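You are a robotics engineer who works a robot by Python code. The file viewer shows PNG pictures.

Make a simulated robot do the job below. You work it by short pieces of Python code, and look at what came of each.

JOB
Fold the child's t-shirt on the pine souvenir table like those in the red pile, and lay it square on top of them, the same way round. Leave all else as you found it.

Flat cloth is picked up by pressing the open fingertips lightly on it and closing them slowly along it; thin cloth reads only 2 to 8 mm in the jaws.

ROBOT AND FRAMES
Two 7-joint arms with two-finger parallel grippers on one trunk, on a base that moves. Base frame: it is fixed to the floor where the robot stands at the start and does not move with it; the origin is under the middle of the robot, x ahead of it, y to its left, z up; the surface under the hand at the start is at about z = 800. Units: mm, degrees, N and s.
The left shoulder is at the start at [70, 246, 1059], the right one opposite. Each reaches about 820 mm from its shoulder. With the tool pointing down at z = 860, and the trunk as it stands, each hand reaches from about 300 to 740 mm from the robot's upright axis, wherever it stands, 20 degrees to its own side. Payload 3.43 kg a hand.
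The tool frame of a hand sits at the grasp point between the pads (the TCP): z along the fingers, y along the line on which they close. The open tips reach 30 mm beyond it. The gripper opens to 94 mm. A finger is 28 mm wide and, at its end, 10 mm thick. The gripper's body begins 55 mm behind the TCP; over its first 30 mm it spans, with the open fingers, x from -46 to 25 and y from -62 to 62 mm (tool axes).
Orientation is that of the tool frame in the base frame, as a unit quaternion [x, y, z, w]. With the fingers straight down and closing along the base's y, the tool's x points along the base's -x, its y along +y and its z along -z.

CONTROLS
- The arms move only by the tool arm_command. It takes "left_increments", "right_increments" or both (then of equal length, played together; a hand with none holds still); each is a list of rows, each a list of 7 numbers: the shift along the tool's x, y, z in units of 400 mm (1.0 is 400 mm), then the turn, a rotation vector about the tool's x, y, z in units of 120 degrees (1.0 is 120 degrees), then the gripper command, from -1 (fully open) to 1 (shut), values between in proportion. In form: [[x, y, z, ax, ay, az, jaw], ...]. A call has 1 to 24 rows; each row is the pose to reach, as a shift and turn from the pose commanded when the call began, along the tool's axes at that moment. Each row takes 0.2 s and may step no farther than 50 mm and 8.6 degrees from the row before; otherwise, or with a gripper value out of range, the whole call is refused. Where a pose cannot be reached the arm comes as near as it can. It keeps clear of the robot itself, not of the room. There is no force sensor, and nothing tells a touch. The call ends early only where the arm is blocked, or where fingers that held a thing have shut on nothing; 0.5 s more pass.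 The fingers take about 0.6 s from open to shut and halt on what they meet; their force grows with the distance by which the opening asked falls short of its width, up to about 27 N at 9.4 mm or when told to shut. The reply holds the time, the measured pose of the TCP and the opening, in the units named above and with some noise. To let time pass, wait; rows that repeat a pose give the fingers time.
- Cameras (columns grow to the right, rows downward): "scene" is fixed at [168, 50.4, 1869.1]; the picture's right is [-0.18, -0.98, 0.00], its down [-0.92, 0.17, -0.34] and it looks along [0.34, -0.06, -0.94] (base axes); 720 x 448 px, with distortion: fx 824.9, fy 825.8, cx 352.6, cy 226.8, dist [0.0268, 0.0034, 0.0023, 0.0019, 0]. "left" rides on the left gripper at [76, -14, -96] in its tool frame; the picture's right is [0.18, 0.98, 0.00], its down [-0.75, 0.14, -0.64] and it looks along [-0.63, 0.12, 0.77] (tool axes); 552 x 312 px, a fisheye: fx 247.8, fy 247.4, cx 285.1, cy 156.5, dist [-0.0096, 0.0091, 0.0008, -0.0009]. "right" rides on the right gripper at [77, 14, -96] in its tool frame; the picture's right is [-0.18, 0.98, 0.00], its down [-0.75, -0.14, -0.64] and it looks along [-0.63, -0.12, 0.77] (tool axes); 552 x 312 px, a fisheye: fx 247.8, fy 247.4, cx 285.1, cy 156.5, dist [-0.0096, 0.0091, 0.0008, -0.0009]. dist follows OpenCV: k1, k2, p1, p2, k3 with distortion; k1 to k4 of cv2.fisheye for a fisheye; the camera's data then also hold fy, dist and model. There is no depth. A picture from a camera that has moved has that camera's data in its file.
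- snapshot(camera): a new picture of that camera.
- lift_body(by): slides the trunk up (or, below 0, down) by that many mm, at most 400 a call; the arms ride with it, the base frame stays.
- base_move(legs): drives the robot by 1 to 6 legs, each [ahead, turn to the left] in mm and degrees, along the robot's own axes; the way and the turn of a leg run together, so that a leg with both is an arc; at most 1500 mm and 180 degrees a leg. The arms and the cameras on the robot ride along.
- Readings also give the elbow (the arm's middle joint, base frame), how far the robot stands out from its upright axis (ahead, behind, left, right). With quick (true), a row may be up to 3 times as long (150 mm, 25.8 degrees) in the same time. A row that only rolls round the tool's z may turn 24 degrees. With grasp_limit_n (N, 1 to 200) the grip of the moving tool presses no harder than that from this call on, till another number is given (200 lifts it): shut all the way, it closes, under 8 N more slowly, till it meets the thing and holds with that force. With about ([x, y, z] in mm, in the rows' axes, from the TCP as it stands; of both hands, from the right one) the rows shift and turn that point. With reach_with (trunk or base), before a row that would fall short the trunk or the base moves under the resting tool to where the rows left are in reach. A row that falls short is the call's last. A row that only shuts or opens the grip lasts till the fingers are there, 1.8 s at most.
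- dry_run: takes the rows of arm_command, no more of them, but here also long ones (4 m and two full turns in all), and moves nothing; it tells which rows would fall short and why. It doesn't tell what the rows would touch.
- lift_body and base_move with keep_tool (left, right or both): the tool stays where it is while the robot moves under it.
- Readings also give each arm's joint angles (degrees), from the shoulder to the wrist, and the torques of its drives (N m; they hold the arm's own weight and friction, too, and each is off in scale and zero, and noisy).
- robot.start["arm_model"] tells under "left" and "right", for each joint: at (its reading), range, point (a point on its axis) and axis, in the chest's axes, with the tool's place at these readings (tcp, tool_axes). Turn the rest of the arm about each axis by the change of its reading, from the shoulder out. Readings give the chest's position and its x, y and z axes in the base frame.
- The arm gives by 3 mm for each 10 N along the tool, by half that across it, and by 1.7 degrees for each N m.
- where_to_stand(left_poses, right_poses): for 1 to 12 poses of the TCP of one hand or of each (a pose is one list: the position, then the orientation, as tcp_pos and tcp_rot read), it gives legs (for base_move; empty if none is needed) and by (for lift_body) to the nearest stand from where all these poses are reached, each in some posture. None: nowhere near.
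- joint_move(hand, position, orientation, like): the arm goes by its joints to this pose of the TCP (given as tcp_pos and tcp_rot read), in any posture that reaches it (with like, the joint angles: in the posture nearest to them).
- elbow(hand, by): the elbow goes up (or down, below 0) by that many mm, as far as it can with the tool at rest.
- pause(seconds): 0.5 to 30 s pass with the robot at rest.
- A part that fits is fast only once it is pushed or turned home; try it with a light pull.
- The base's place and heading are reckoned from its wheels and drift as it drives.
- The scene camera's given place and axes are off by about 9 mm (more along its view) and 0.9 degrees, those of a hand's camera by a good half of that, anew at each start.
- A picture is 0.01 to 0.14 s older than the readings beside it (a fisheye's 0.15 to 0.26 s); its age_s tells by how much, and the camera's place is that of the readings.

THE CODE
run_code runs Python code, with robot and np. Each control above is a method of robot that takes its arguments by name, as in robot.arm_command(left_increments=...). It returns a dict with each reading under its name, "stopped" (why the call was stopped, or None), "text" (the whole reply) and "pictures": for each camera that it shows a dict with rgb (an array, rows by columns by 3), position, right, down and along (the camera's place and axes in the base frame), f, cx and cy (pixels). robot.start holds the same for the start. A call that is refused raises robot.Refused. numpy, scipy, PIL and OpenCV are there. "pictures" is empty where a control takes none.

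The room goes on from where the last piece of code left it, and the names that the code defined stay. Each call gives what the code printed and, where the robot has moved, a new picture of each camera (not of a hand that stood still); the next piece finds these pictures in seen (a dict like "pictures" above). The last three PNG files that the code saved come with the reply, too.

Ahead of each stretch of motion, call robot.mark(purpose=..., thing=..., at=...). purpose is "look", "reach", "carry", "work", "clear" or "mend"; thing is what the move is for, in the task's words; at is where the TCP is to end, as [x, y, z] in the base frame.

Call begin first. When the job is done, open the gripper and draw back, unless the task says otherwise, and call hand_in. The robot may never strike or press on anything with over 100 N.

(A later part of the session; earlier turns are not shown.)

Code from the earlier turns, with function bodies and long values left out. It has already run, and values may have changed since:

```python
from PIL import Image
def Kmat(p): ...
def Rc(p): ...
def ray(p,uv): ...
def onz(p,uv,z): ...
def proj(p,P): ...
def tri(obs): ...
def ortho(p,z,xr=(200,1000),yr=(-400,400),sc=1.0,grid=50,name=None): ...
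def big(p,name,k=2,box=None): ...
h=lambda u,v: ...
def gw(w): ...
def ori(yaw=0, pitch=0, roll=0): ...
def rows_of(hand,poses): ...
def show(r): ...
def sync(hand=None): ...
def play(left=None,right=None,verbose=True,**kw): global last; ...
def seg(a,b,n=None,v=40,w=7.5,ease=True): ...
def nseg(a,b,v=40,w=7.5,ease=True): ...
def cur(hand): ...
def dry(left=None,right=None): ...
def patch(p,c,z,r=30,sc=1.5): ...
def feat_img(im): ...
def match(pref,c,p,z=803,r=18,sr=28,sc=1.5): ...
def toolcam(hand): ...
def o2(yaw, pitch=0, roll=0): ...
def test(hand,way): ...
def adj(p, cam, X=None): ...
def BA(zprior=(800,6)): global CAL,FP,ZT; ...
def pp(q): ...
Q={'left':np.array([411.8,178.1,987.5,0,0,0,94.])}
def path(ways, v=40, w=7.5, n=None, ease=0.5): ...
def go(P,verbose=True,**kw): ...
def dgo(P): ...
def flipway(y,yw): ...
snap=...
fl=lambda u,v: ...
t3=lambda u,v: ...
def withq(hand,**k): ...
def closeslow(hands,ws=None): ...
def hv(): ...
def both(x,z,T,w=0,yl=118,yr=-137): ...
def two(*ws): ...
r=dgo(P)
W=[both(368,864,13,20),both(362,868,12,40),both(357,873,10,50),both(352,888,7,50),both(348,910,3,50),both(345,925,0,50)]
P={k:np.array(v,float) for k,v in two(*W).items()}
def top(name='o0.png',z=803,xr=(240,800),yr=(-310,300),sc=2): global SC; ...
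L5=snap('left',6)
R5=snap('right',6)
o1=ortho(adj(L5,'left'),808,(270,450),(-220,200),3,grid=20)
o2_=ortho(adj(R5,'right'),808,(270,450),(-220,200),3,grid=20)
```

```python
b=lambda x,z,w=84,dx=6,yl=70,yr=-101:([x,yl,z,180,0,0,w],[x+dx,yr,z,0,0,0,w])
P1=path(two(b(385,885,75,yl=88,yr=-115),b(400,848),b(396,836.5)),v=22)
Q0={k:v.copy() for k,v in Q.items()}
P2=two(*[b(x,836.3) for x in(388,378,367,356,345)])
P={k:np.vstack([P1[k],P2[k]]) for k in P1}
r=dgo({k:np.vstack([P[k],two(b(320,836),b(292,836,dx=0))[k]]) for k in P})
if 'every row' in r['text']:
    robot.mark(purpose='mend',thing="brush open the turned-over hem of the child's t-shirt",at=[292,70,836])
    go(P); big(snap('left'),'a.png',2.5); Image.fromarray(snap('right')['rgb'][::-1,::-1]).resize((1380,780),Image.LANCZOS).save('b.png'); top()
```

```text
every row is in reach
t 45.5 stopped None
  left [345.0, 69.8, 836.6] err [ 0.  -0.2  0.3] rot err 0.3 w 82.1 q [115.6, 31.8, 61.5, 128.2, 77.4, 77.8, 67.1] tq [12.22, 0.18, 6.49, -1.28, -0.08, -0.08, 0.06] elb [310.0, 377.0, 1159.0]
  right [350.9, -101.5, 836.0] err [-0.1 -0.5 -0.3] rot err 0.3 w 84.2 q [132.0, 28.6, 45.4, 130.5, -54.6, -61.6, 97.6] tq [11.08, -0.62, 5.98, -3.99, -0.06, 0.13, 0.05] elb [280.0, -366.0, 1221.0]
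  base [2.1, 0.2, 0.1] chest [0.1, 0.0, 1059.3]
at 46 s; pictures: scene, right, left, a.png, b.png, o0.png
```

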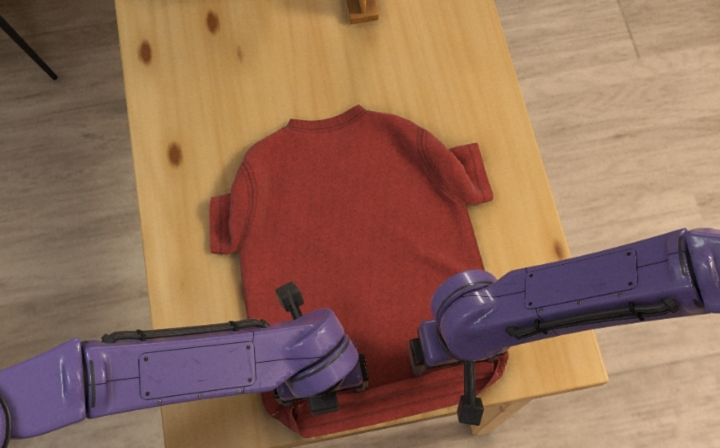

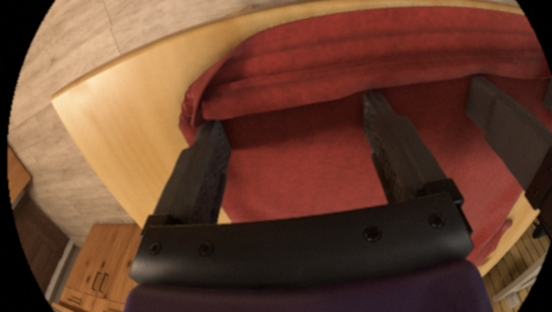

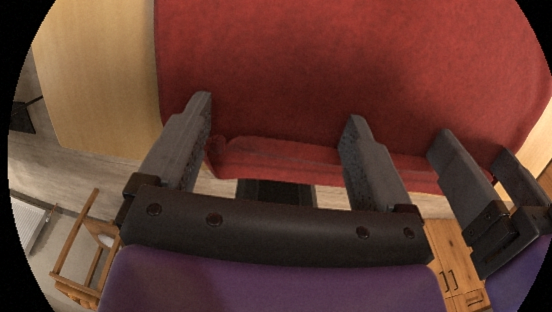

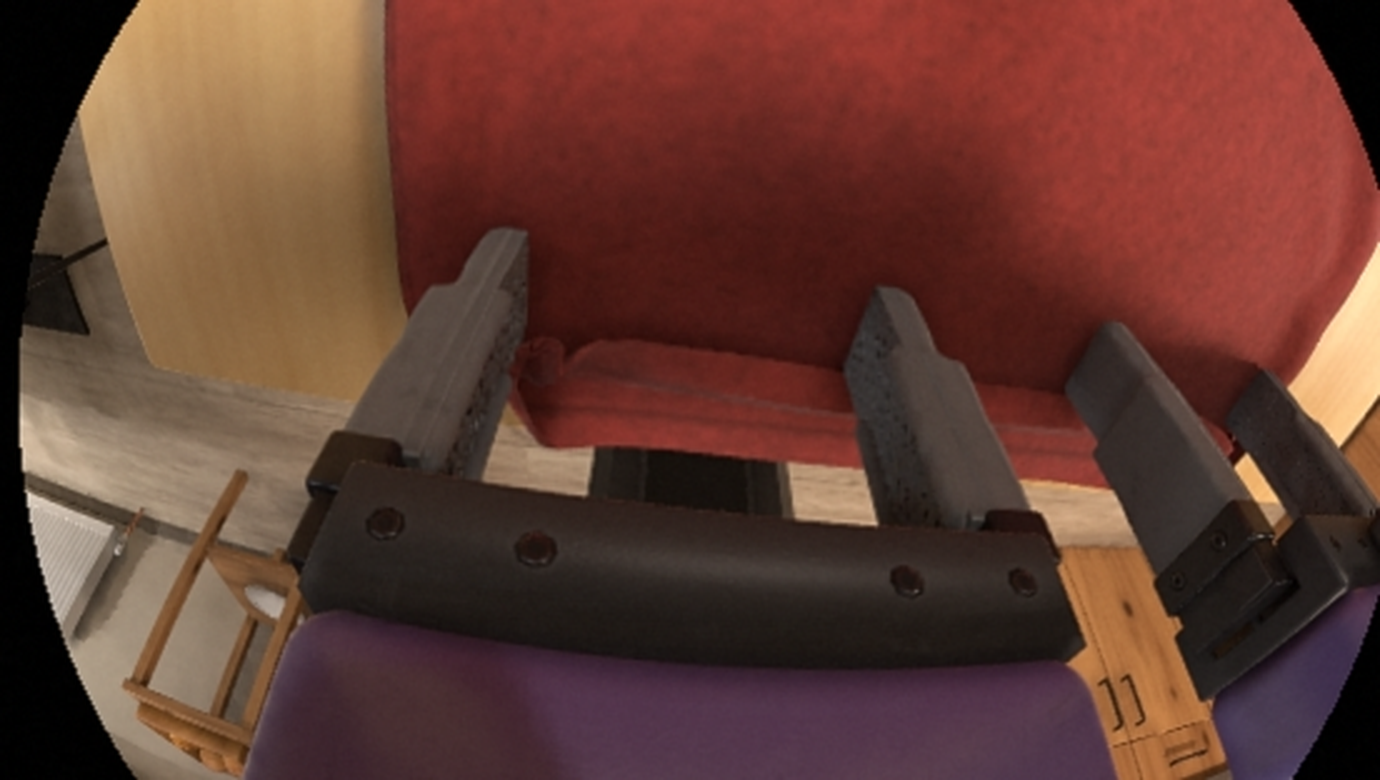

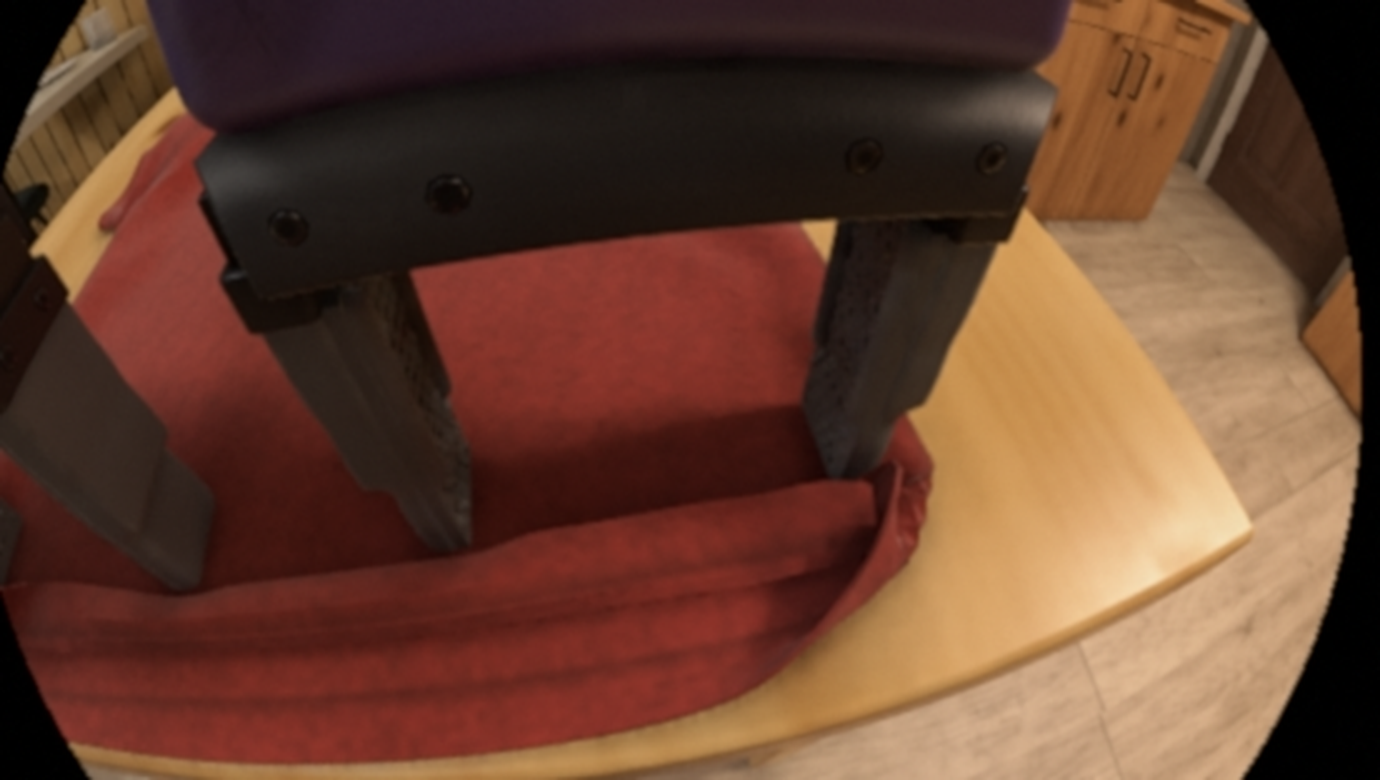

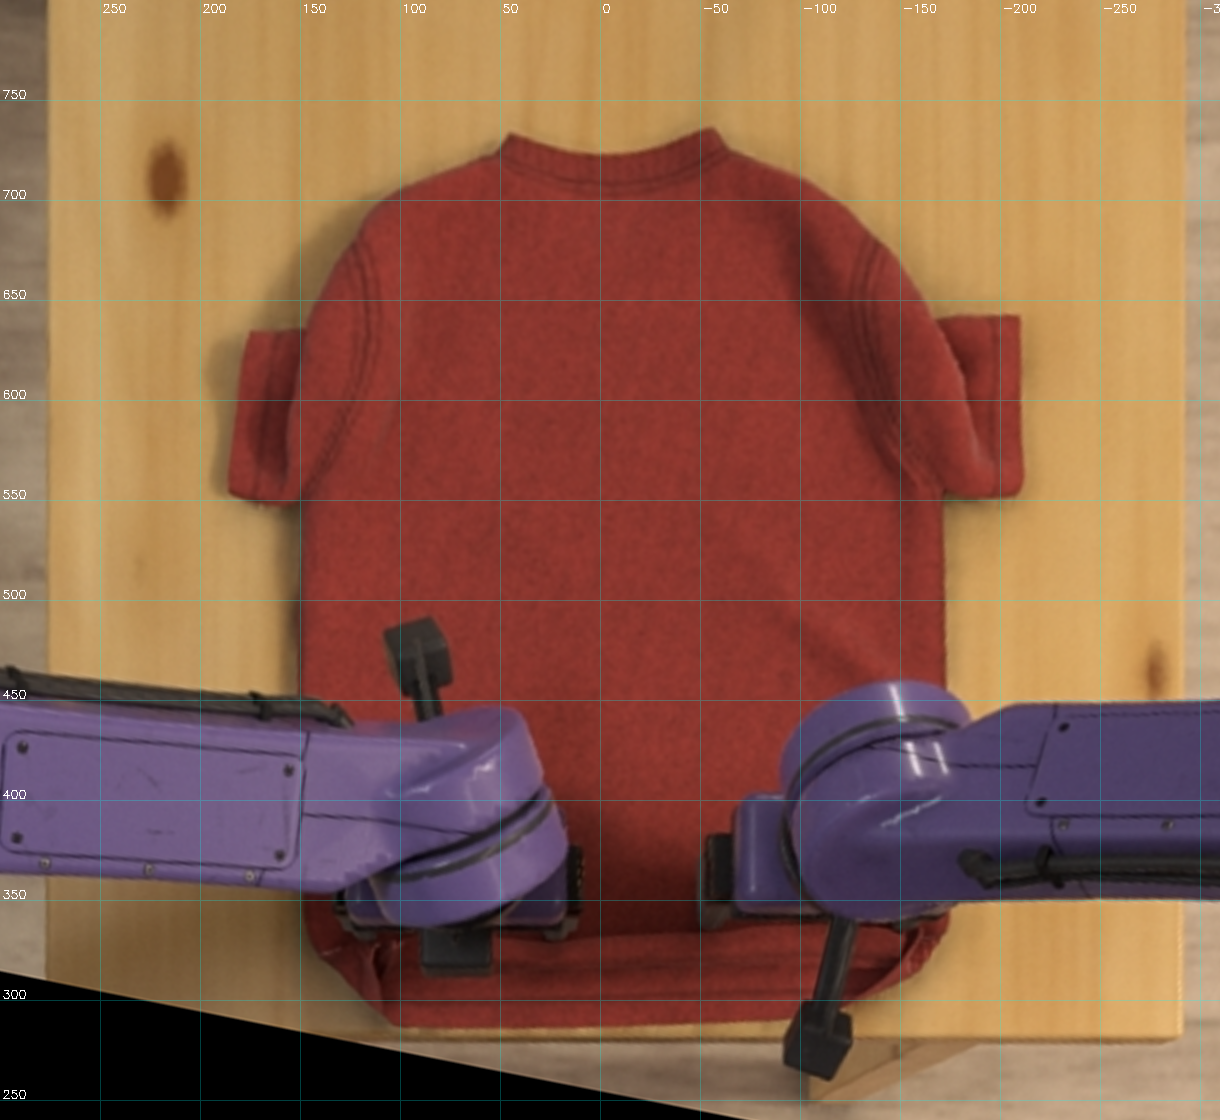

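```python
W=[]
for t in np.linspace(0,1,7)[1:]:
    W.append(b(345-60*t,836.3-0.8*t,84+10*t,dx=6*(1-t),yl=70+10*t,yr=-101-3*t))
W+= [b(283,848,94,0,80,-104),b(292,875,90,0,82,-106),b(305,905,80,0,85,-108),b(315,920,70,0,87,-110)]
P={k:np.array(v,float) for k,v in two(*W).items()}
r=dgo(P)
def views(k=2.5):
    big(snap('left'),'a.png',k); Image.fromarray(snap('right')['rgb'][::-1,::-1]).resize((int(552*k),int(312*k)),Image.LANCZOS).save('b.png'); top()
if 'every row' in r['text']:
    go(P); views()
```

```text
every row is in reach
t 48.2 stopped None
  left [314.6, 87.4, 920.4] err [-0.4  0.4  0.4] rot err 0.5 w 69.7 q [126.0, 39.8, 69.0, 135.0, 86.8, 87.9, 61.3] tq [11.11, -0.48, 6.32, -3.2, 0.12, 0.03, 0.03] elb [270.0, 411.0, 1192.0]
  right [314.7, -110.0, 920.5] err [-0.3  0.   0.5] rot err 0.5 w 69.8 q [145.9, 36.8, 51.1, 137.5, -37.1, -73.0, 97.4] tq [9.36, -1.46, 5.47, -5.52, -0.04, 0.1, 0.05] elb [223.0, -401.1, 1252.0]
  base [2.1, 0.2, 0.1] chest [0.1, 0.0, 1059.2]
at 48 s; pictures: scene, right, left, a.png, b.png, o0.png
```

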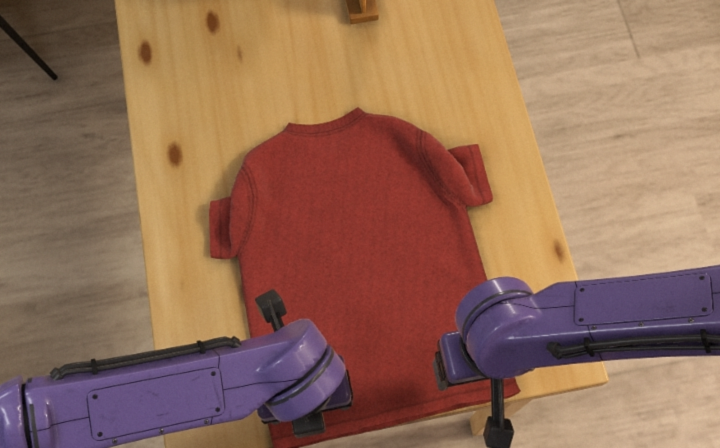

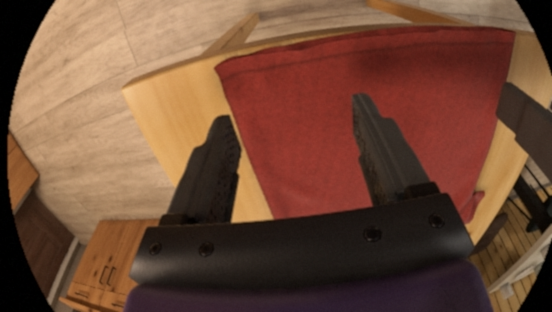

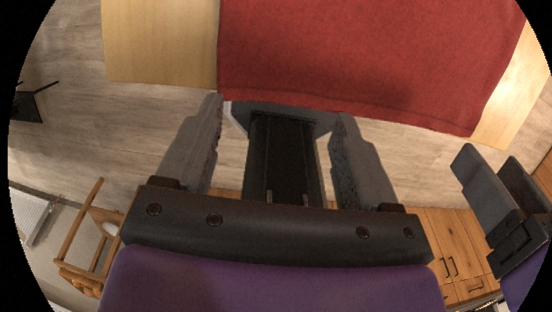

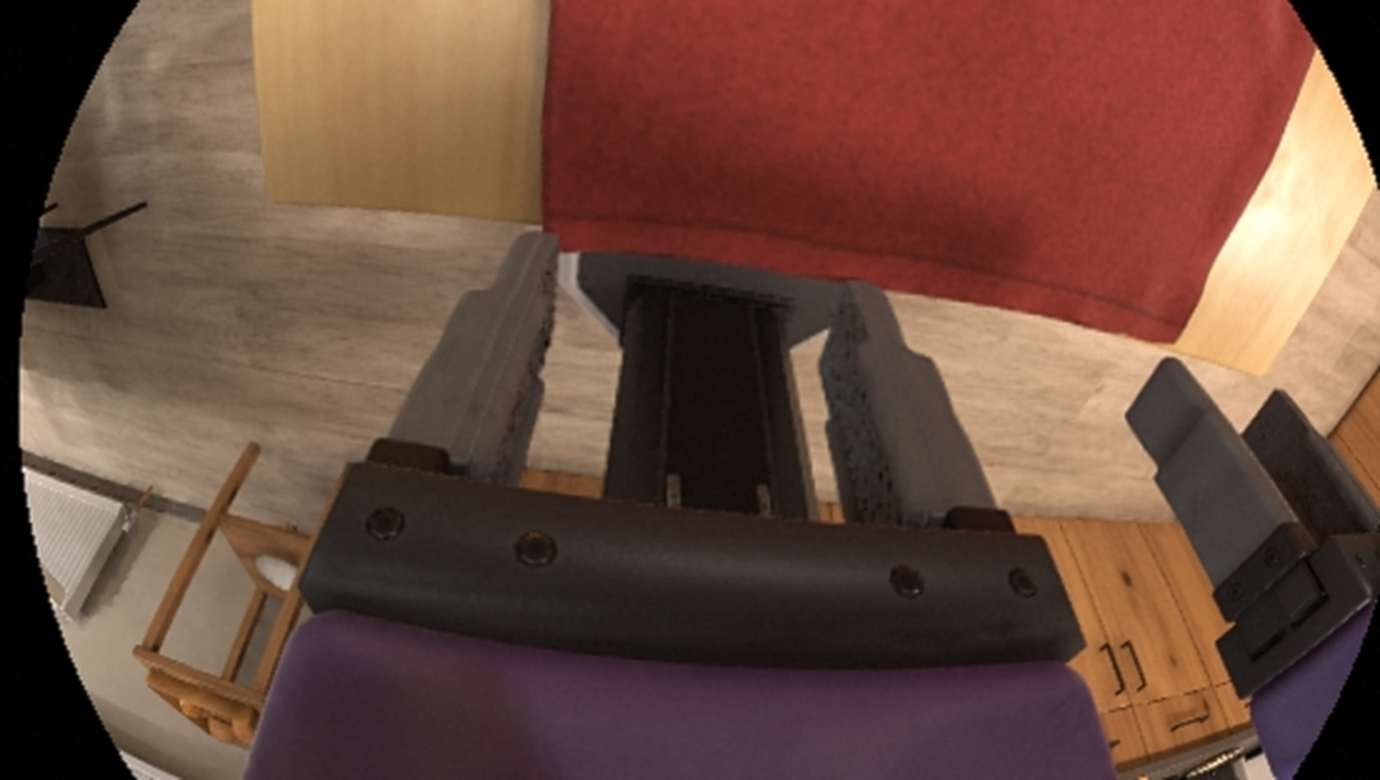

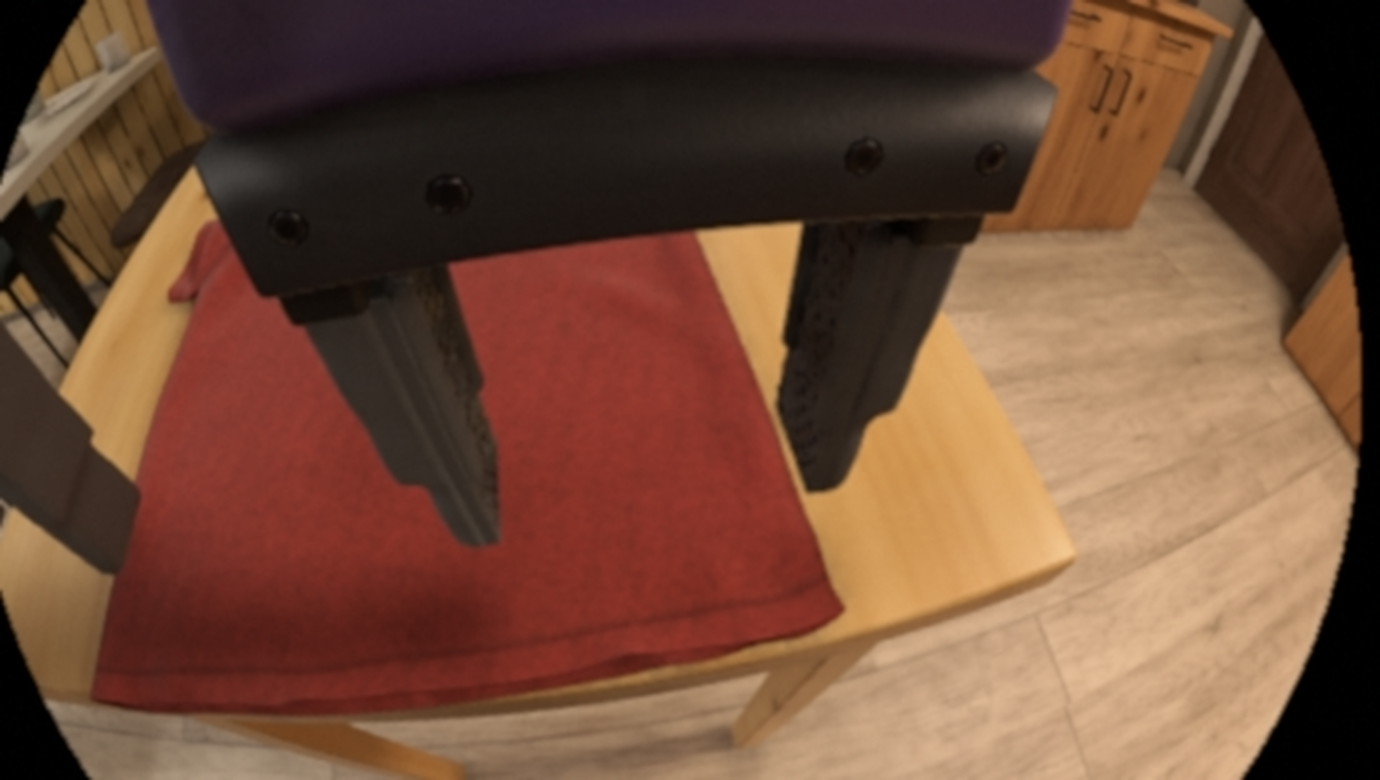

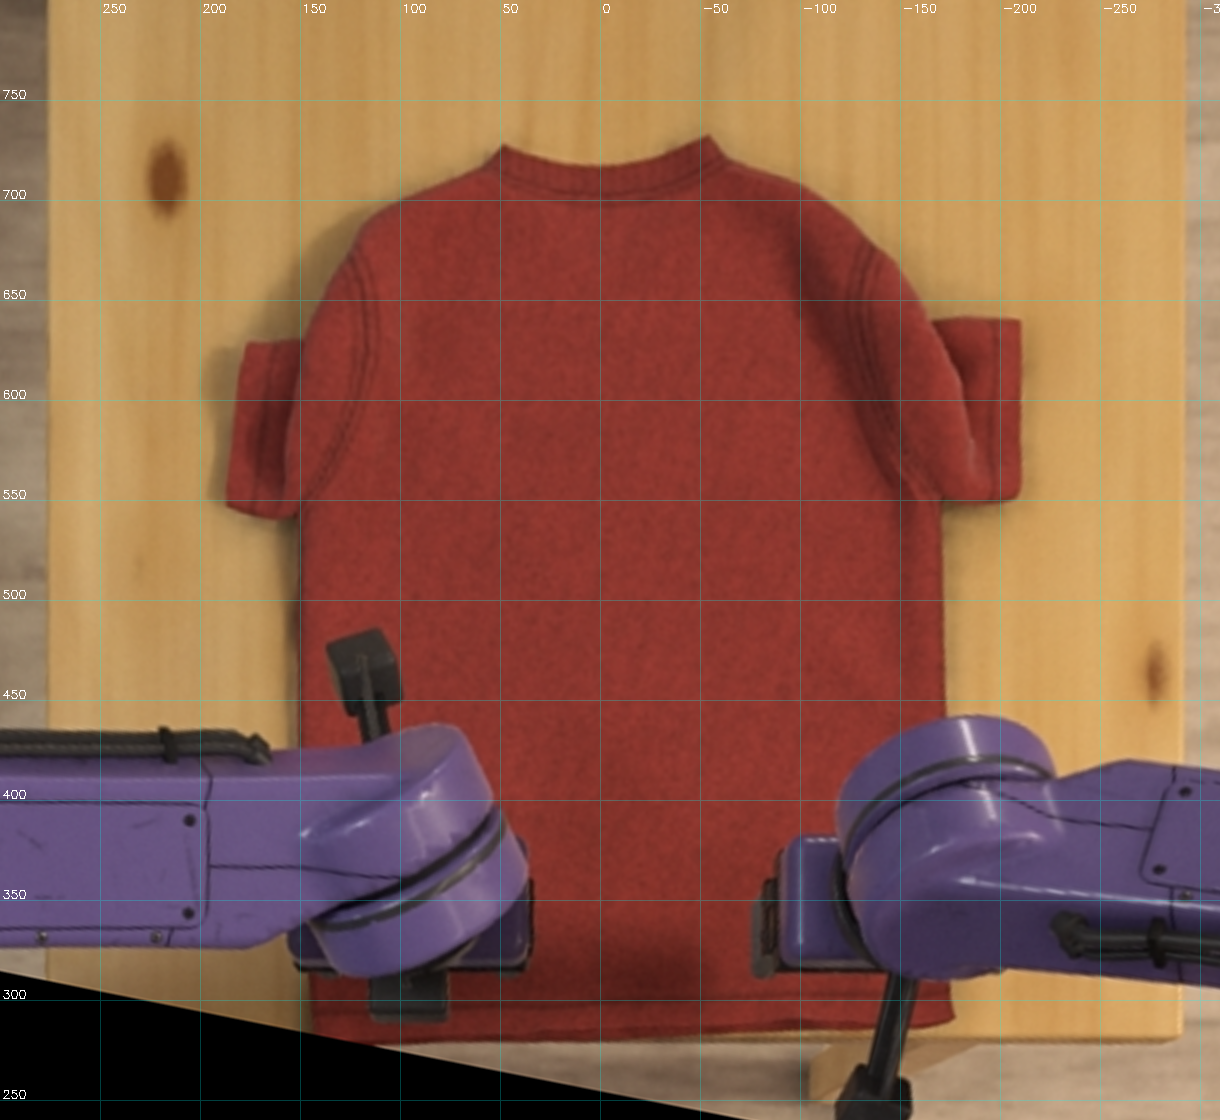

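```python
P=path({'left':[[590,190,895,180,0,0,45]],'right':[[605,-218,895,0,0,0,45]]},v=40)
r=dgo(P)
if 'every row' in r['text']:
    robot.mark(purpose='mend',thing="draw out the pleated sleeves of the child's t-shirt",at=[590,190,895])
    go(P); L6=snap('left');R6=snap('right');big(L6,'a.png',5,(150,0,450,190)); Image.fromarray(R6['rgb'][::-1,::-1]).crop((100,110,400,300)).resize((1500,950),Image.BICUBIC).save('b.png')
```

```text
every row is in reach
t 50.8 stopped None
  left [589.8, 190.1, 894.5] err [-0.2  0.1 -0.5] rot err 0.3 w 46.4 q [114.0, 30.8, 57.7, 77.9, 87.8, 91.3, 11.4] tq [18.28, -0.67, 7.4, -3.15, -0.05, -0.13, 0.06] elb [315.0, 373.0, 1150.0]
  right [605.2, -217.7, 895.0] err [0.2 0.3 0. ] rot err 0.1 w 43.7 q [117.1, 29.0, 49.9, 73.5, -33.1, -88.2, 57.6] tq [17.85, -1.59, 6.99, -4.95, -0.19, 0.21, 0.08] elb [314.0, -367.0, 1162.0]
  base [2.1, 0.2, 0.1] chest [0.3, 0.0, 1058.3]
at 51 s; pictures: scene, right, left, a.png, b.png
```

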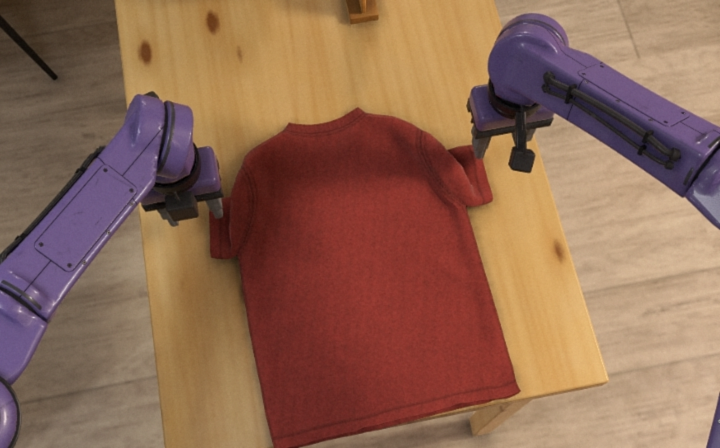

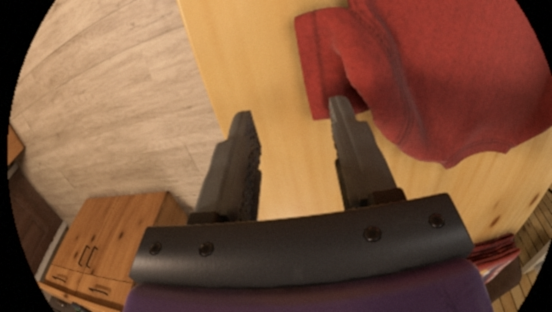

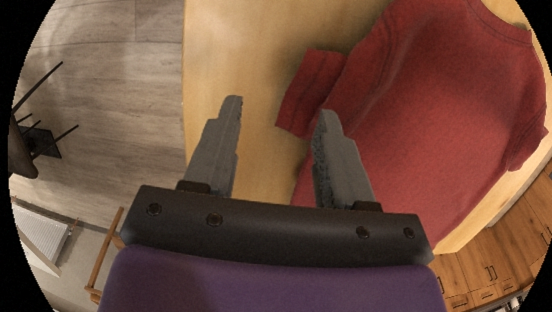

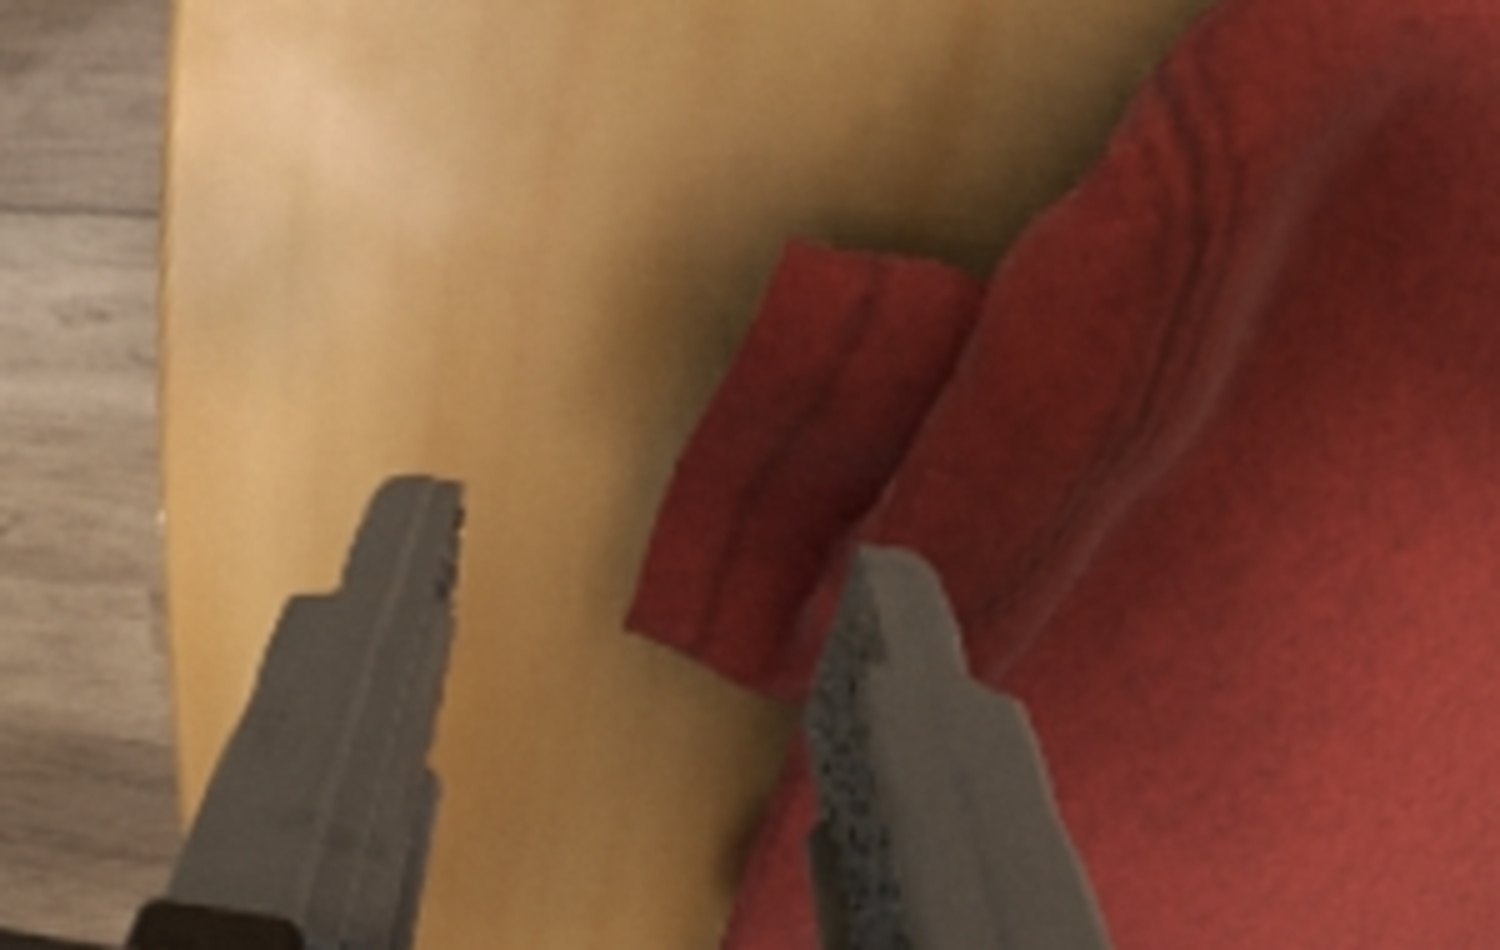

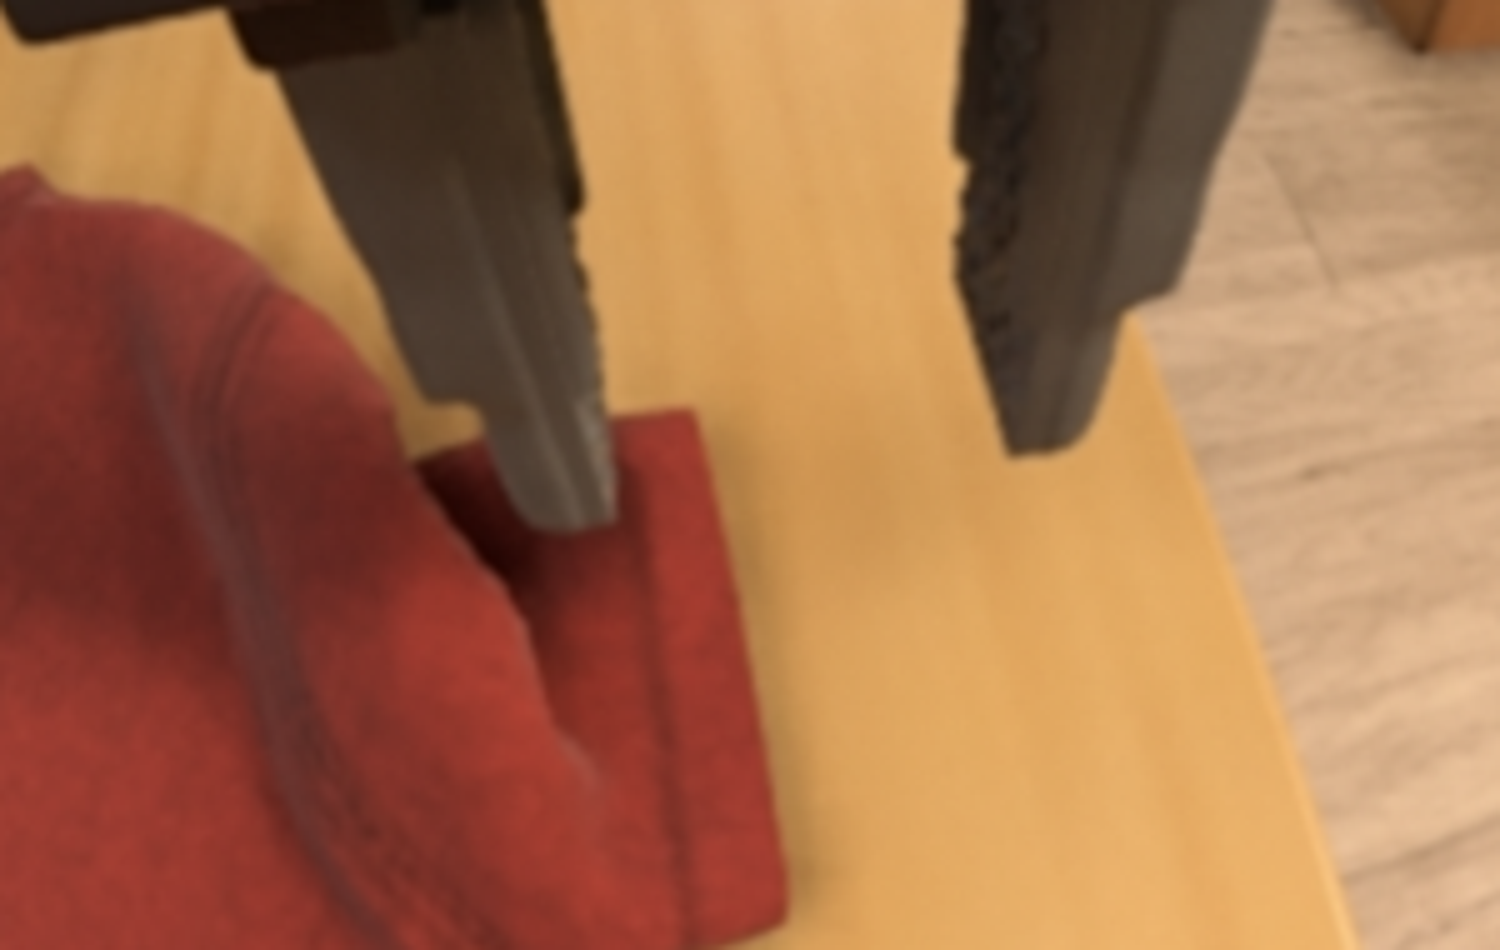

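```python
top(); 
def z5(u,v,o): return (o[0]+(u+.5)/5-.5,o[1]+(v+.5)/5-.5)
def sc_o(u,v,z=803,xr=(240,800),yr=(-310,300),sc=2): return proj(SC,[xr[1]-v/sc,yr[1]-u/sc,z])[0]
La=adj(L6,'left');Ra=adj(R6,'right')
print('L tip',tri([(La,z5(790,240,(150,0))),(SC,sc_o(247,343))]))
print('L cuff',tri([(La,z5(626,628,(150,0))),(SC,sc_o(227,505))]))
print('R tip',tri([(Ra,fl(*z5(693,409,(100,110)))),(SC,sc_o(1021,320))]))
print('R cuff',tri([(Ra,fl(*z5(787,915,(100,110)))),(SC,sc_o(1020,493))]))
print('L seam top',tri([(La,z5(1165,70,(150,0))),(SC,sc_o(352,255))]))
print('R seam top',tri([(Ra,fl(*z5(268,285,(100,110)))),(SC,sc_o(878,250))]))
ortho(La,812,(500,740),(60,280),4,grid=20,name='a.png'); ortho(Ra,806,(500,740),(-290,-70),4,grid=20,name='b.png')
```

```text
L tip (array([625.60907906, 174.75767657, 810.54396293]), [0.9, 0.9])
L cuff (array([547.09330413, 185.99774501, 804.3283801 ]), [0.3, 0.3])
R tip (array([ 630.6426244, -205.3227902,  823.3104055]), [0.3, 0.3])
R cuff (array([ 550.14344408, -206.79498006,  813.87640393]), [0.8, 0.8])
L seam top (array([668.64207971, 123.75078887, 810.42374921]), [0.4, 0.4])
R seam top (array([ 661.59795654, -134.00428704,  831.11173406]), [0.0, 0.0])
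at 51 s; pictures: o0.png, a.png, b.png
```

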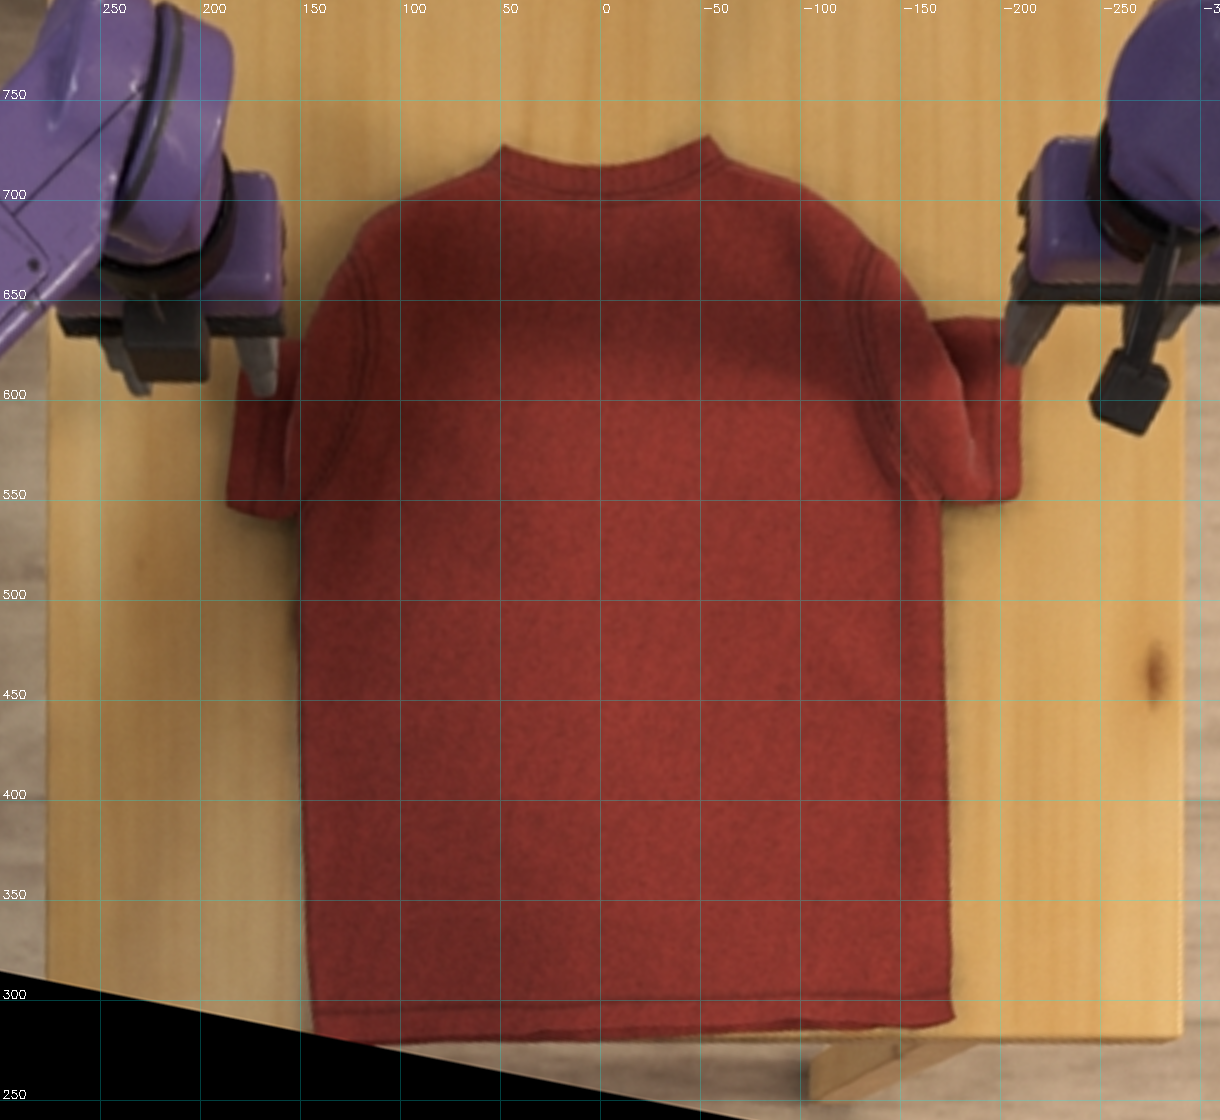

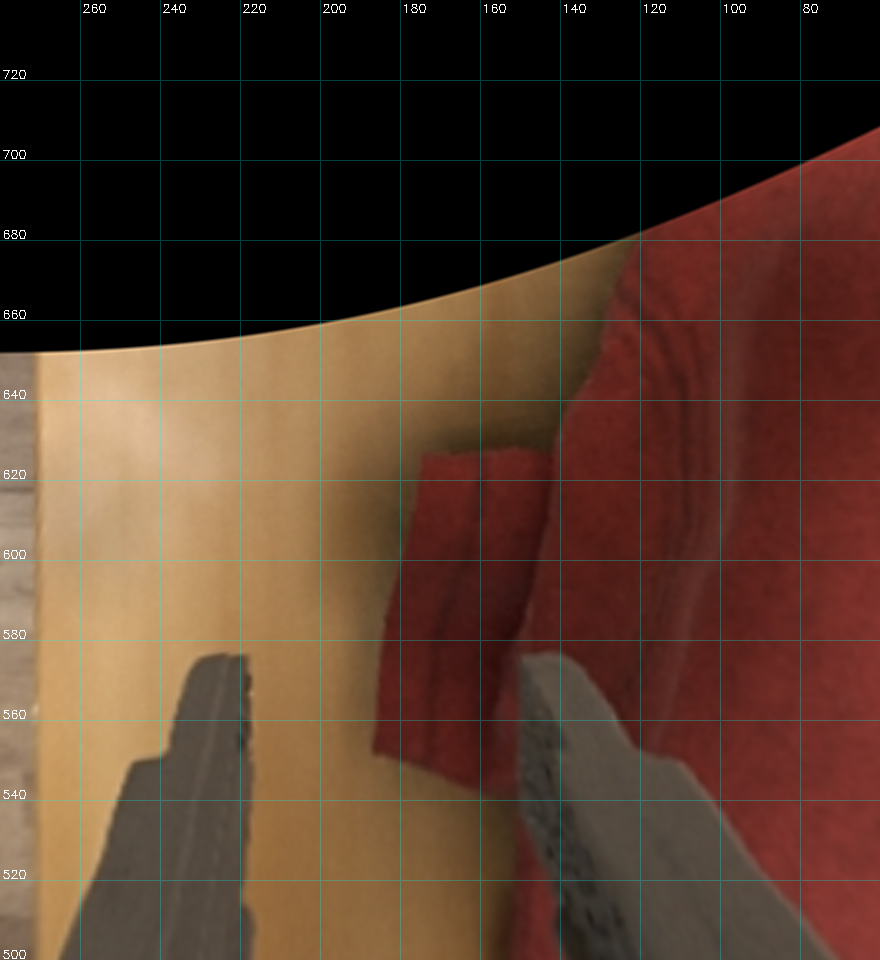

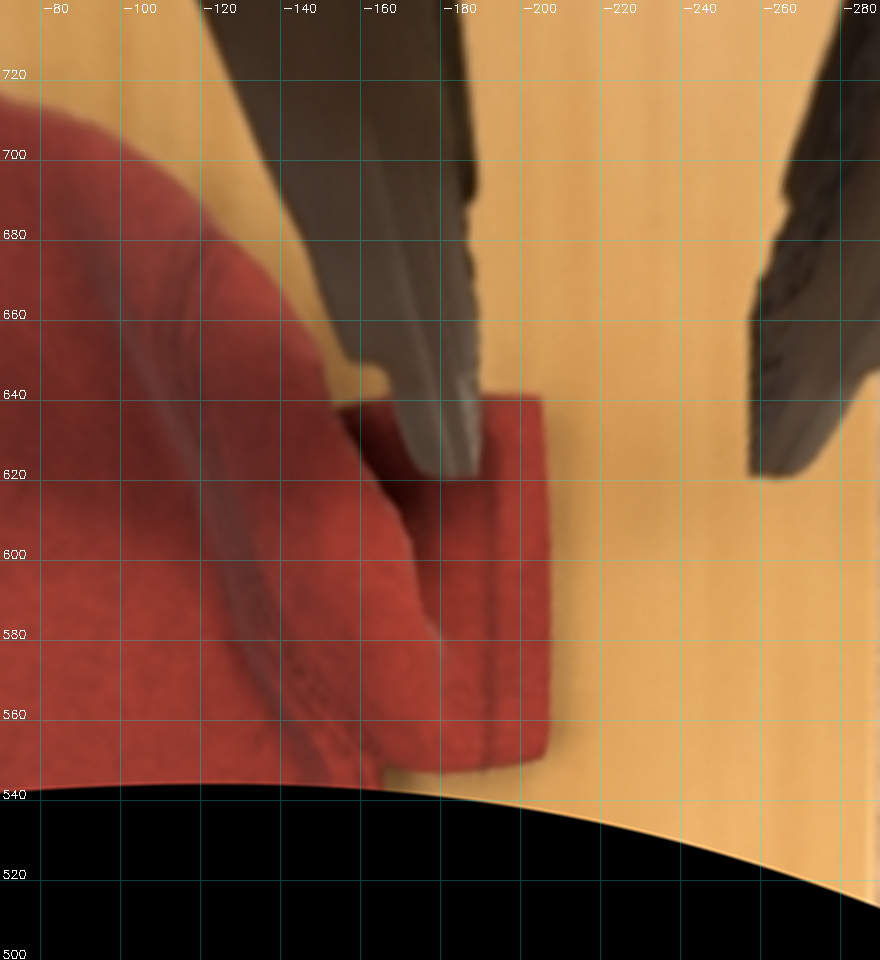

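```python
def fing(c,z,yaw,side,w=45,base=0):
    # TCP so that the inner fingertip is at c; side=+1 left sleeve, -1 right
    d=(w/2+5)*side; a=np.radians(yaw)
    return [c[0]-d*np.sin(a),c[1]+d*np.cos(a),z,base+yaw,0,0,w]
l0,l1=np.array([606,165.]),np.array([601,237.]); r0,r1=np.array([620,-194.]),np.array([613,-247.])
P1=path({'left':[fing(l0,850,0,1,base=180),fing(l0,830.5,0,1,base=180)],'right':[fing(r0,850,0,-1),fing(r0,830.5,0,-1)]},v=18)
ts=np.array([.05,.15,.27,.39,.51,.63,.75,.86,.95,1])
P2={'left':np.array([fing(l0+(l1-l0)*t+[4*np.sin(np.pi*t),0],830.5,30*t,1,base=180) for t in ts]),'right':np.array([fing(r0+(r1-r0)*t+[3*np.sin(np.pi*t),0],830.5,-24*t,-1) for t in ts])}
P={k:np.vstack([P1[k],P2[k]]) for k in P1}
r=dgo(P)
if 'every row' in r['text']:
    go(P); views()
```

```text
every row is in reach
t 54.5 stopped None
  left [586.7, 259.8, 833.5] err [-0.5 -1.   3. ] rot err 0.7 w 44.5 q [108.9, 39.3, 55.3, 79.5, 85.5, 84.2, 37.9] tq [14.7, -0.55, 4.43, -2.81, -0.5, 0.19, 0.05] elb [302.0, 411.0, 1120.0]
  right [601.7, -271.1, 833.1] err [-0.1  1.   2.6] rot err 0.8 w 44.3 q [114.7, 32.7, 42.0, 74.2, -35.6, -77.3, 71.1] tq [14.05, -1.64, 4.19, -5.48, -0.67, -0.42, 0.08] elb [310.0, -386.0, 1145.0]
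  base [2.1, 0.2, 0.1] chest [-1.2, -0.0, 1058.3]
at 55 s; pictures: scene, right, left, a.png, b.png, o0.png
```

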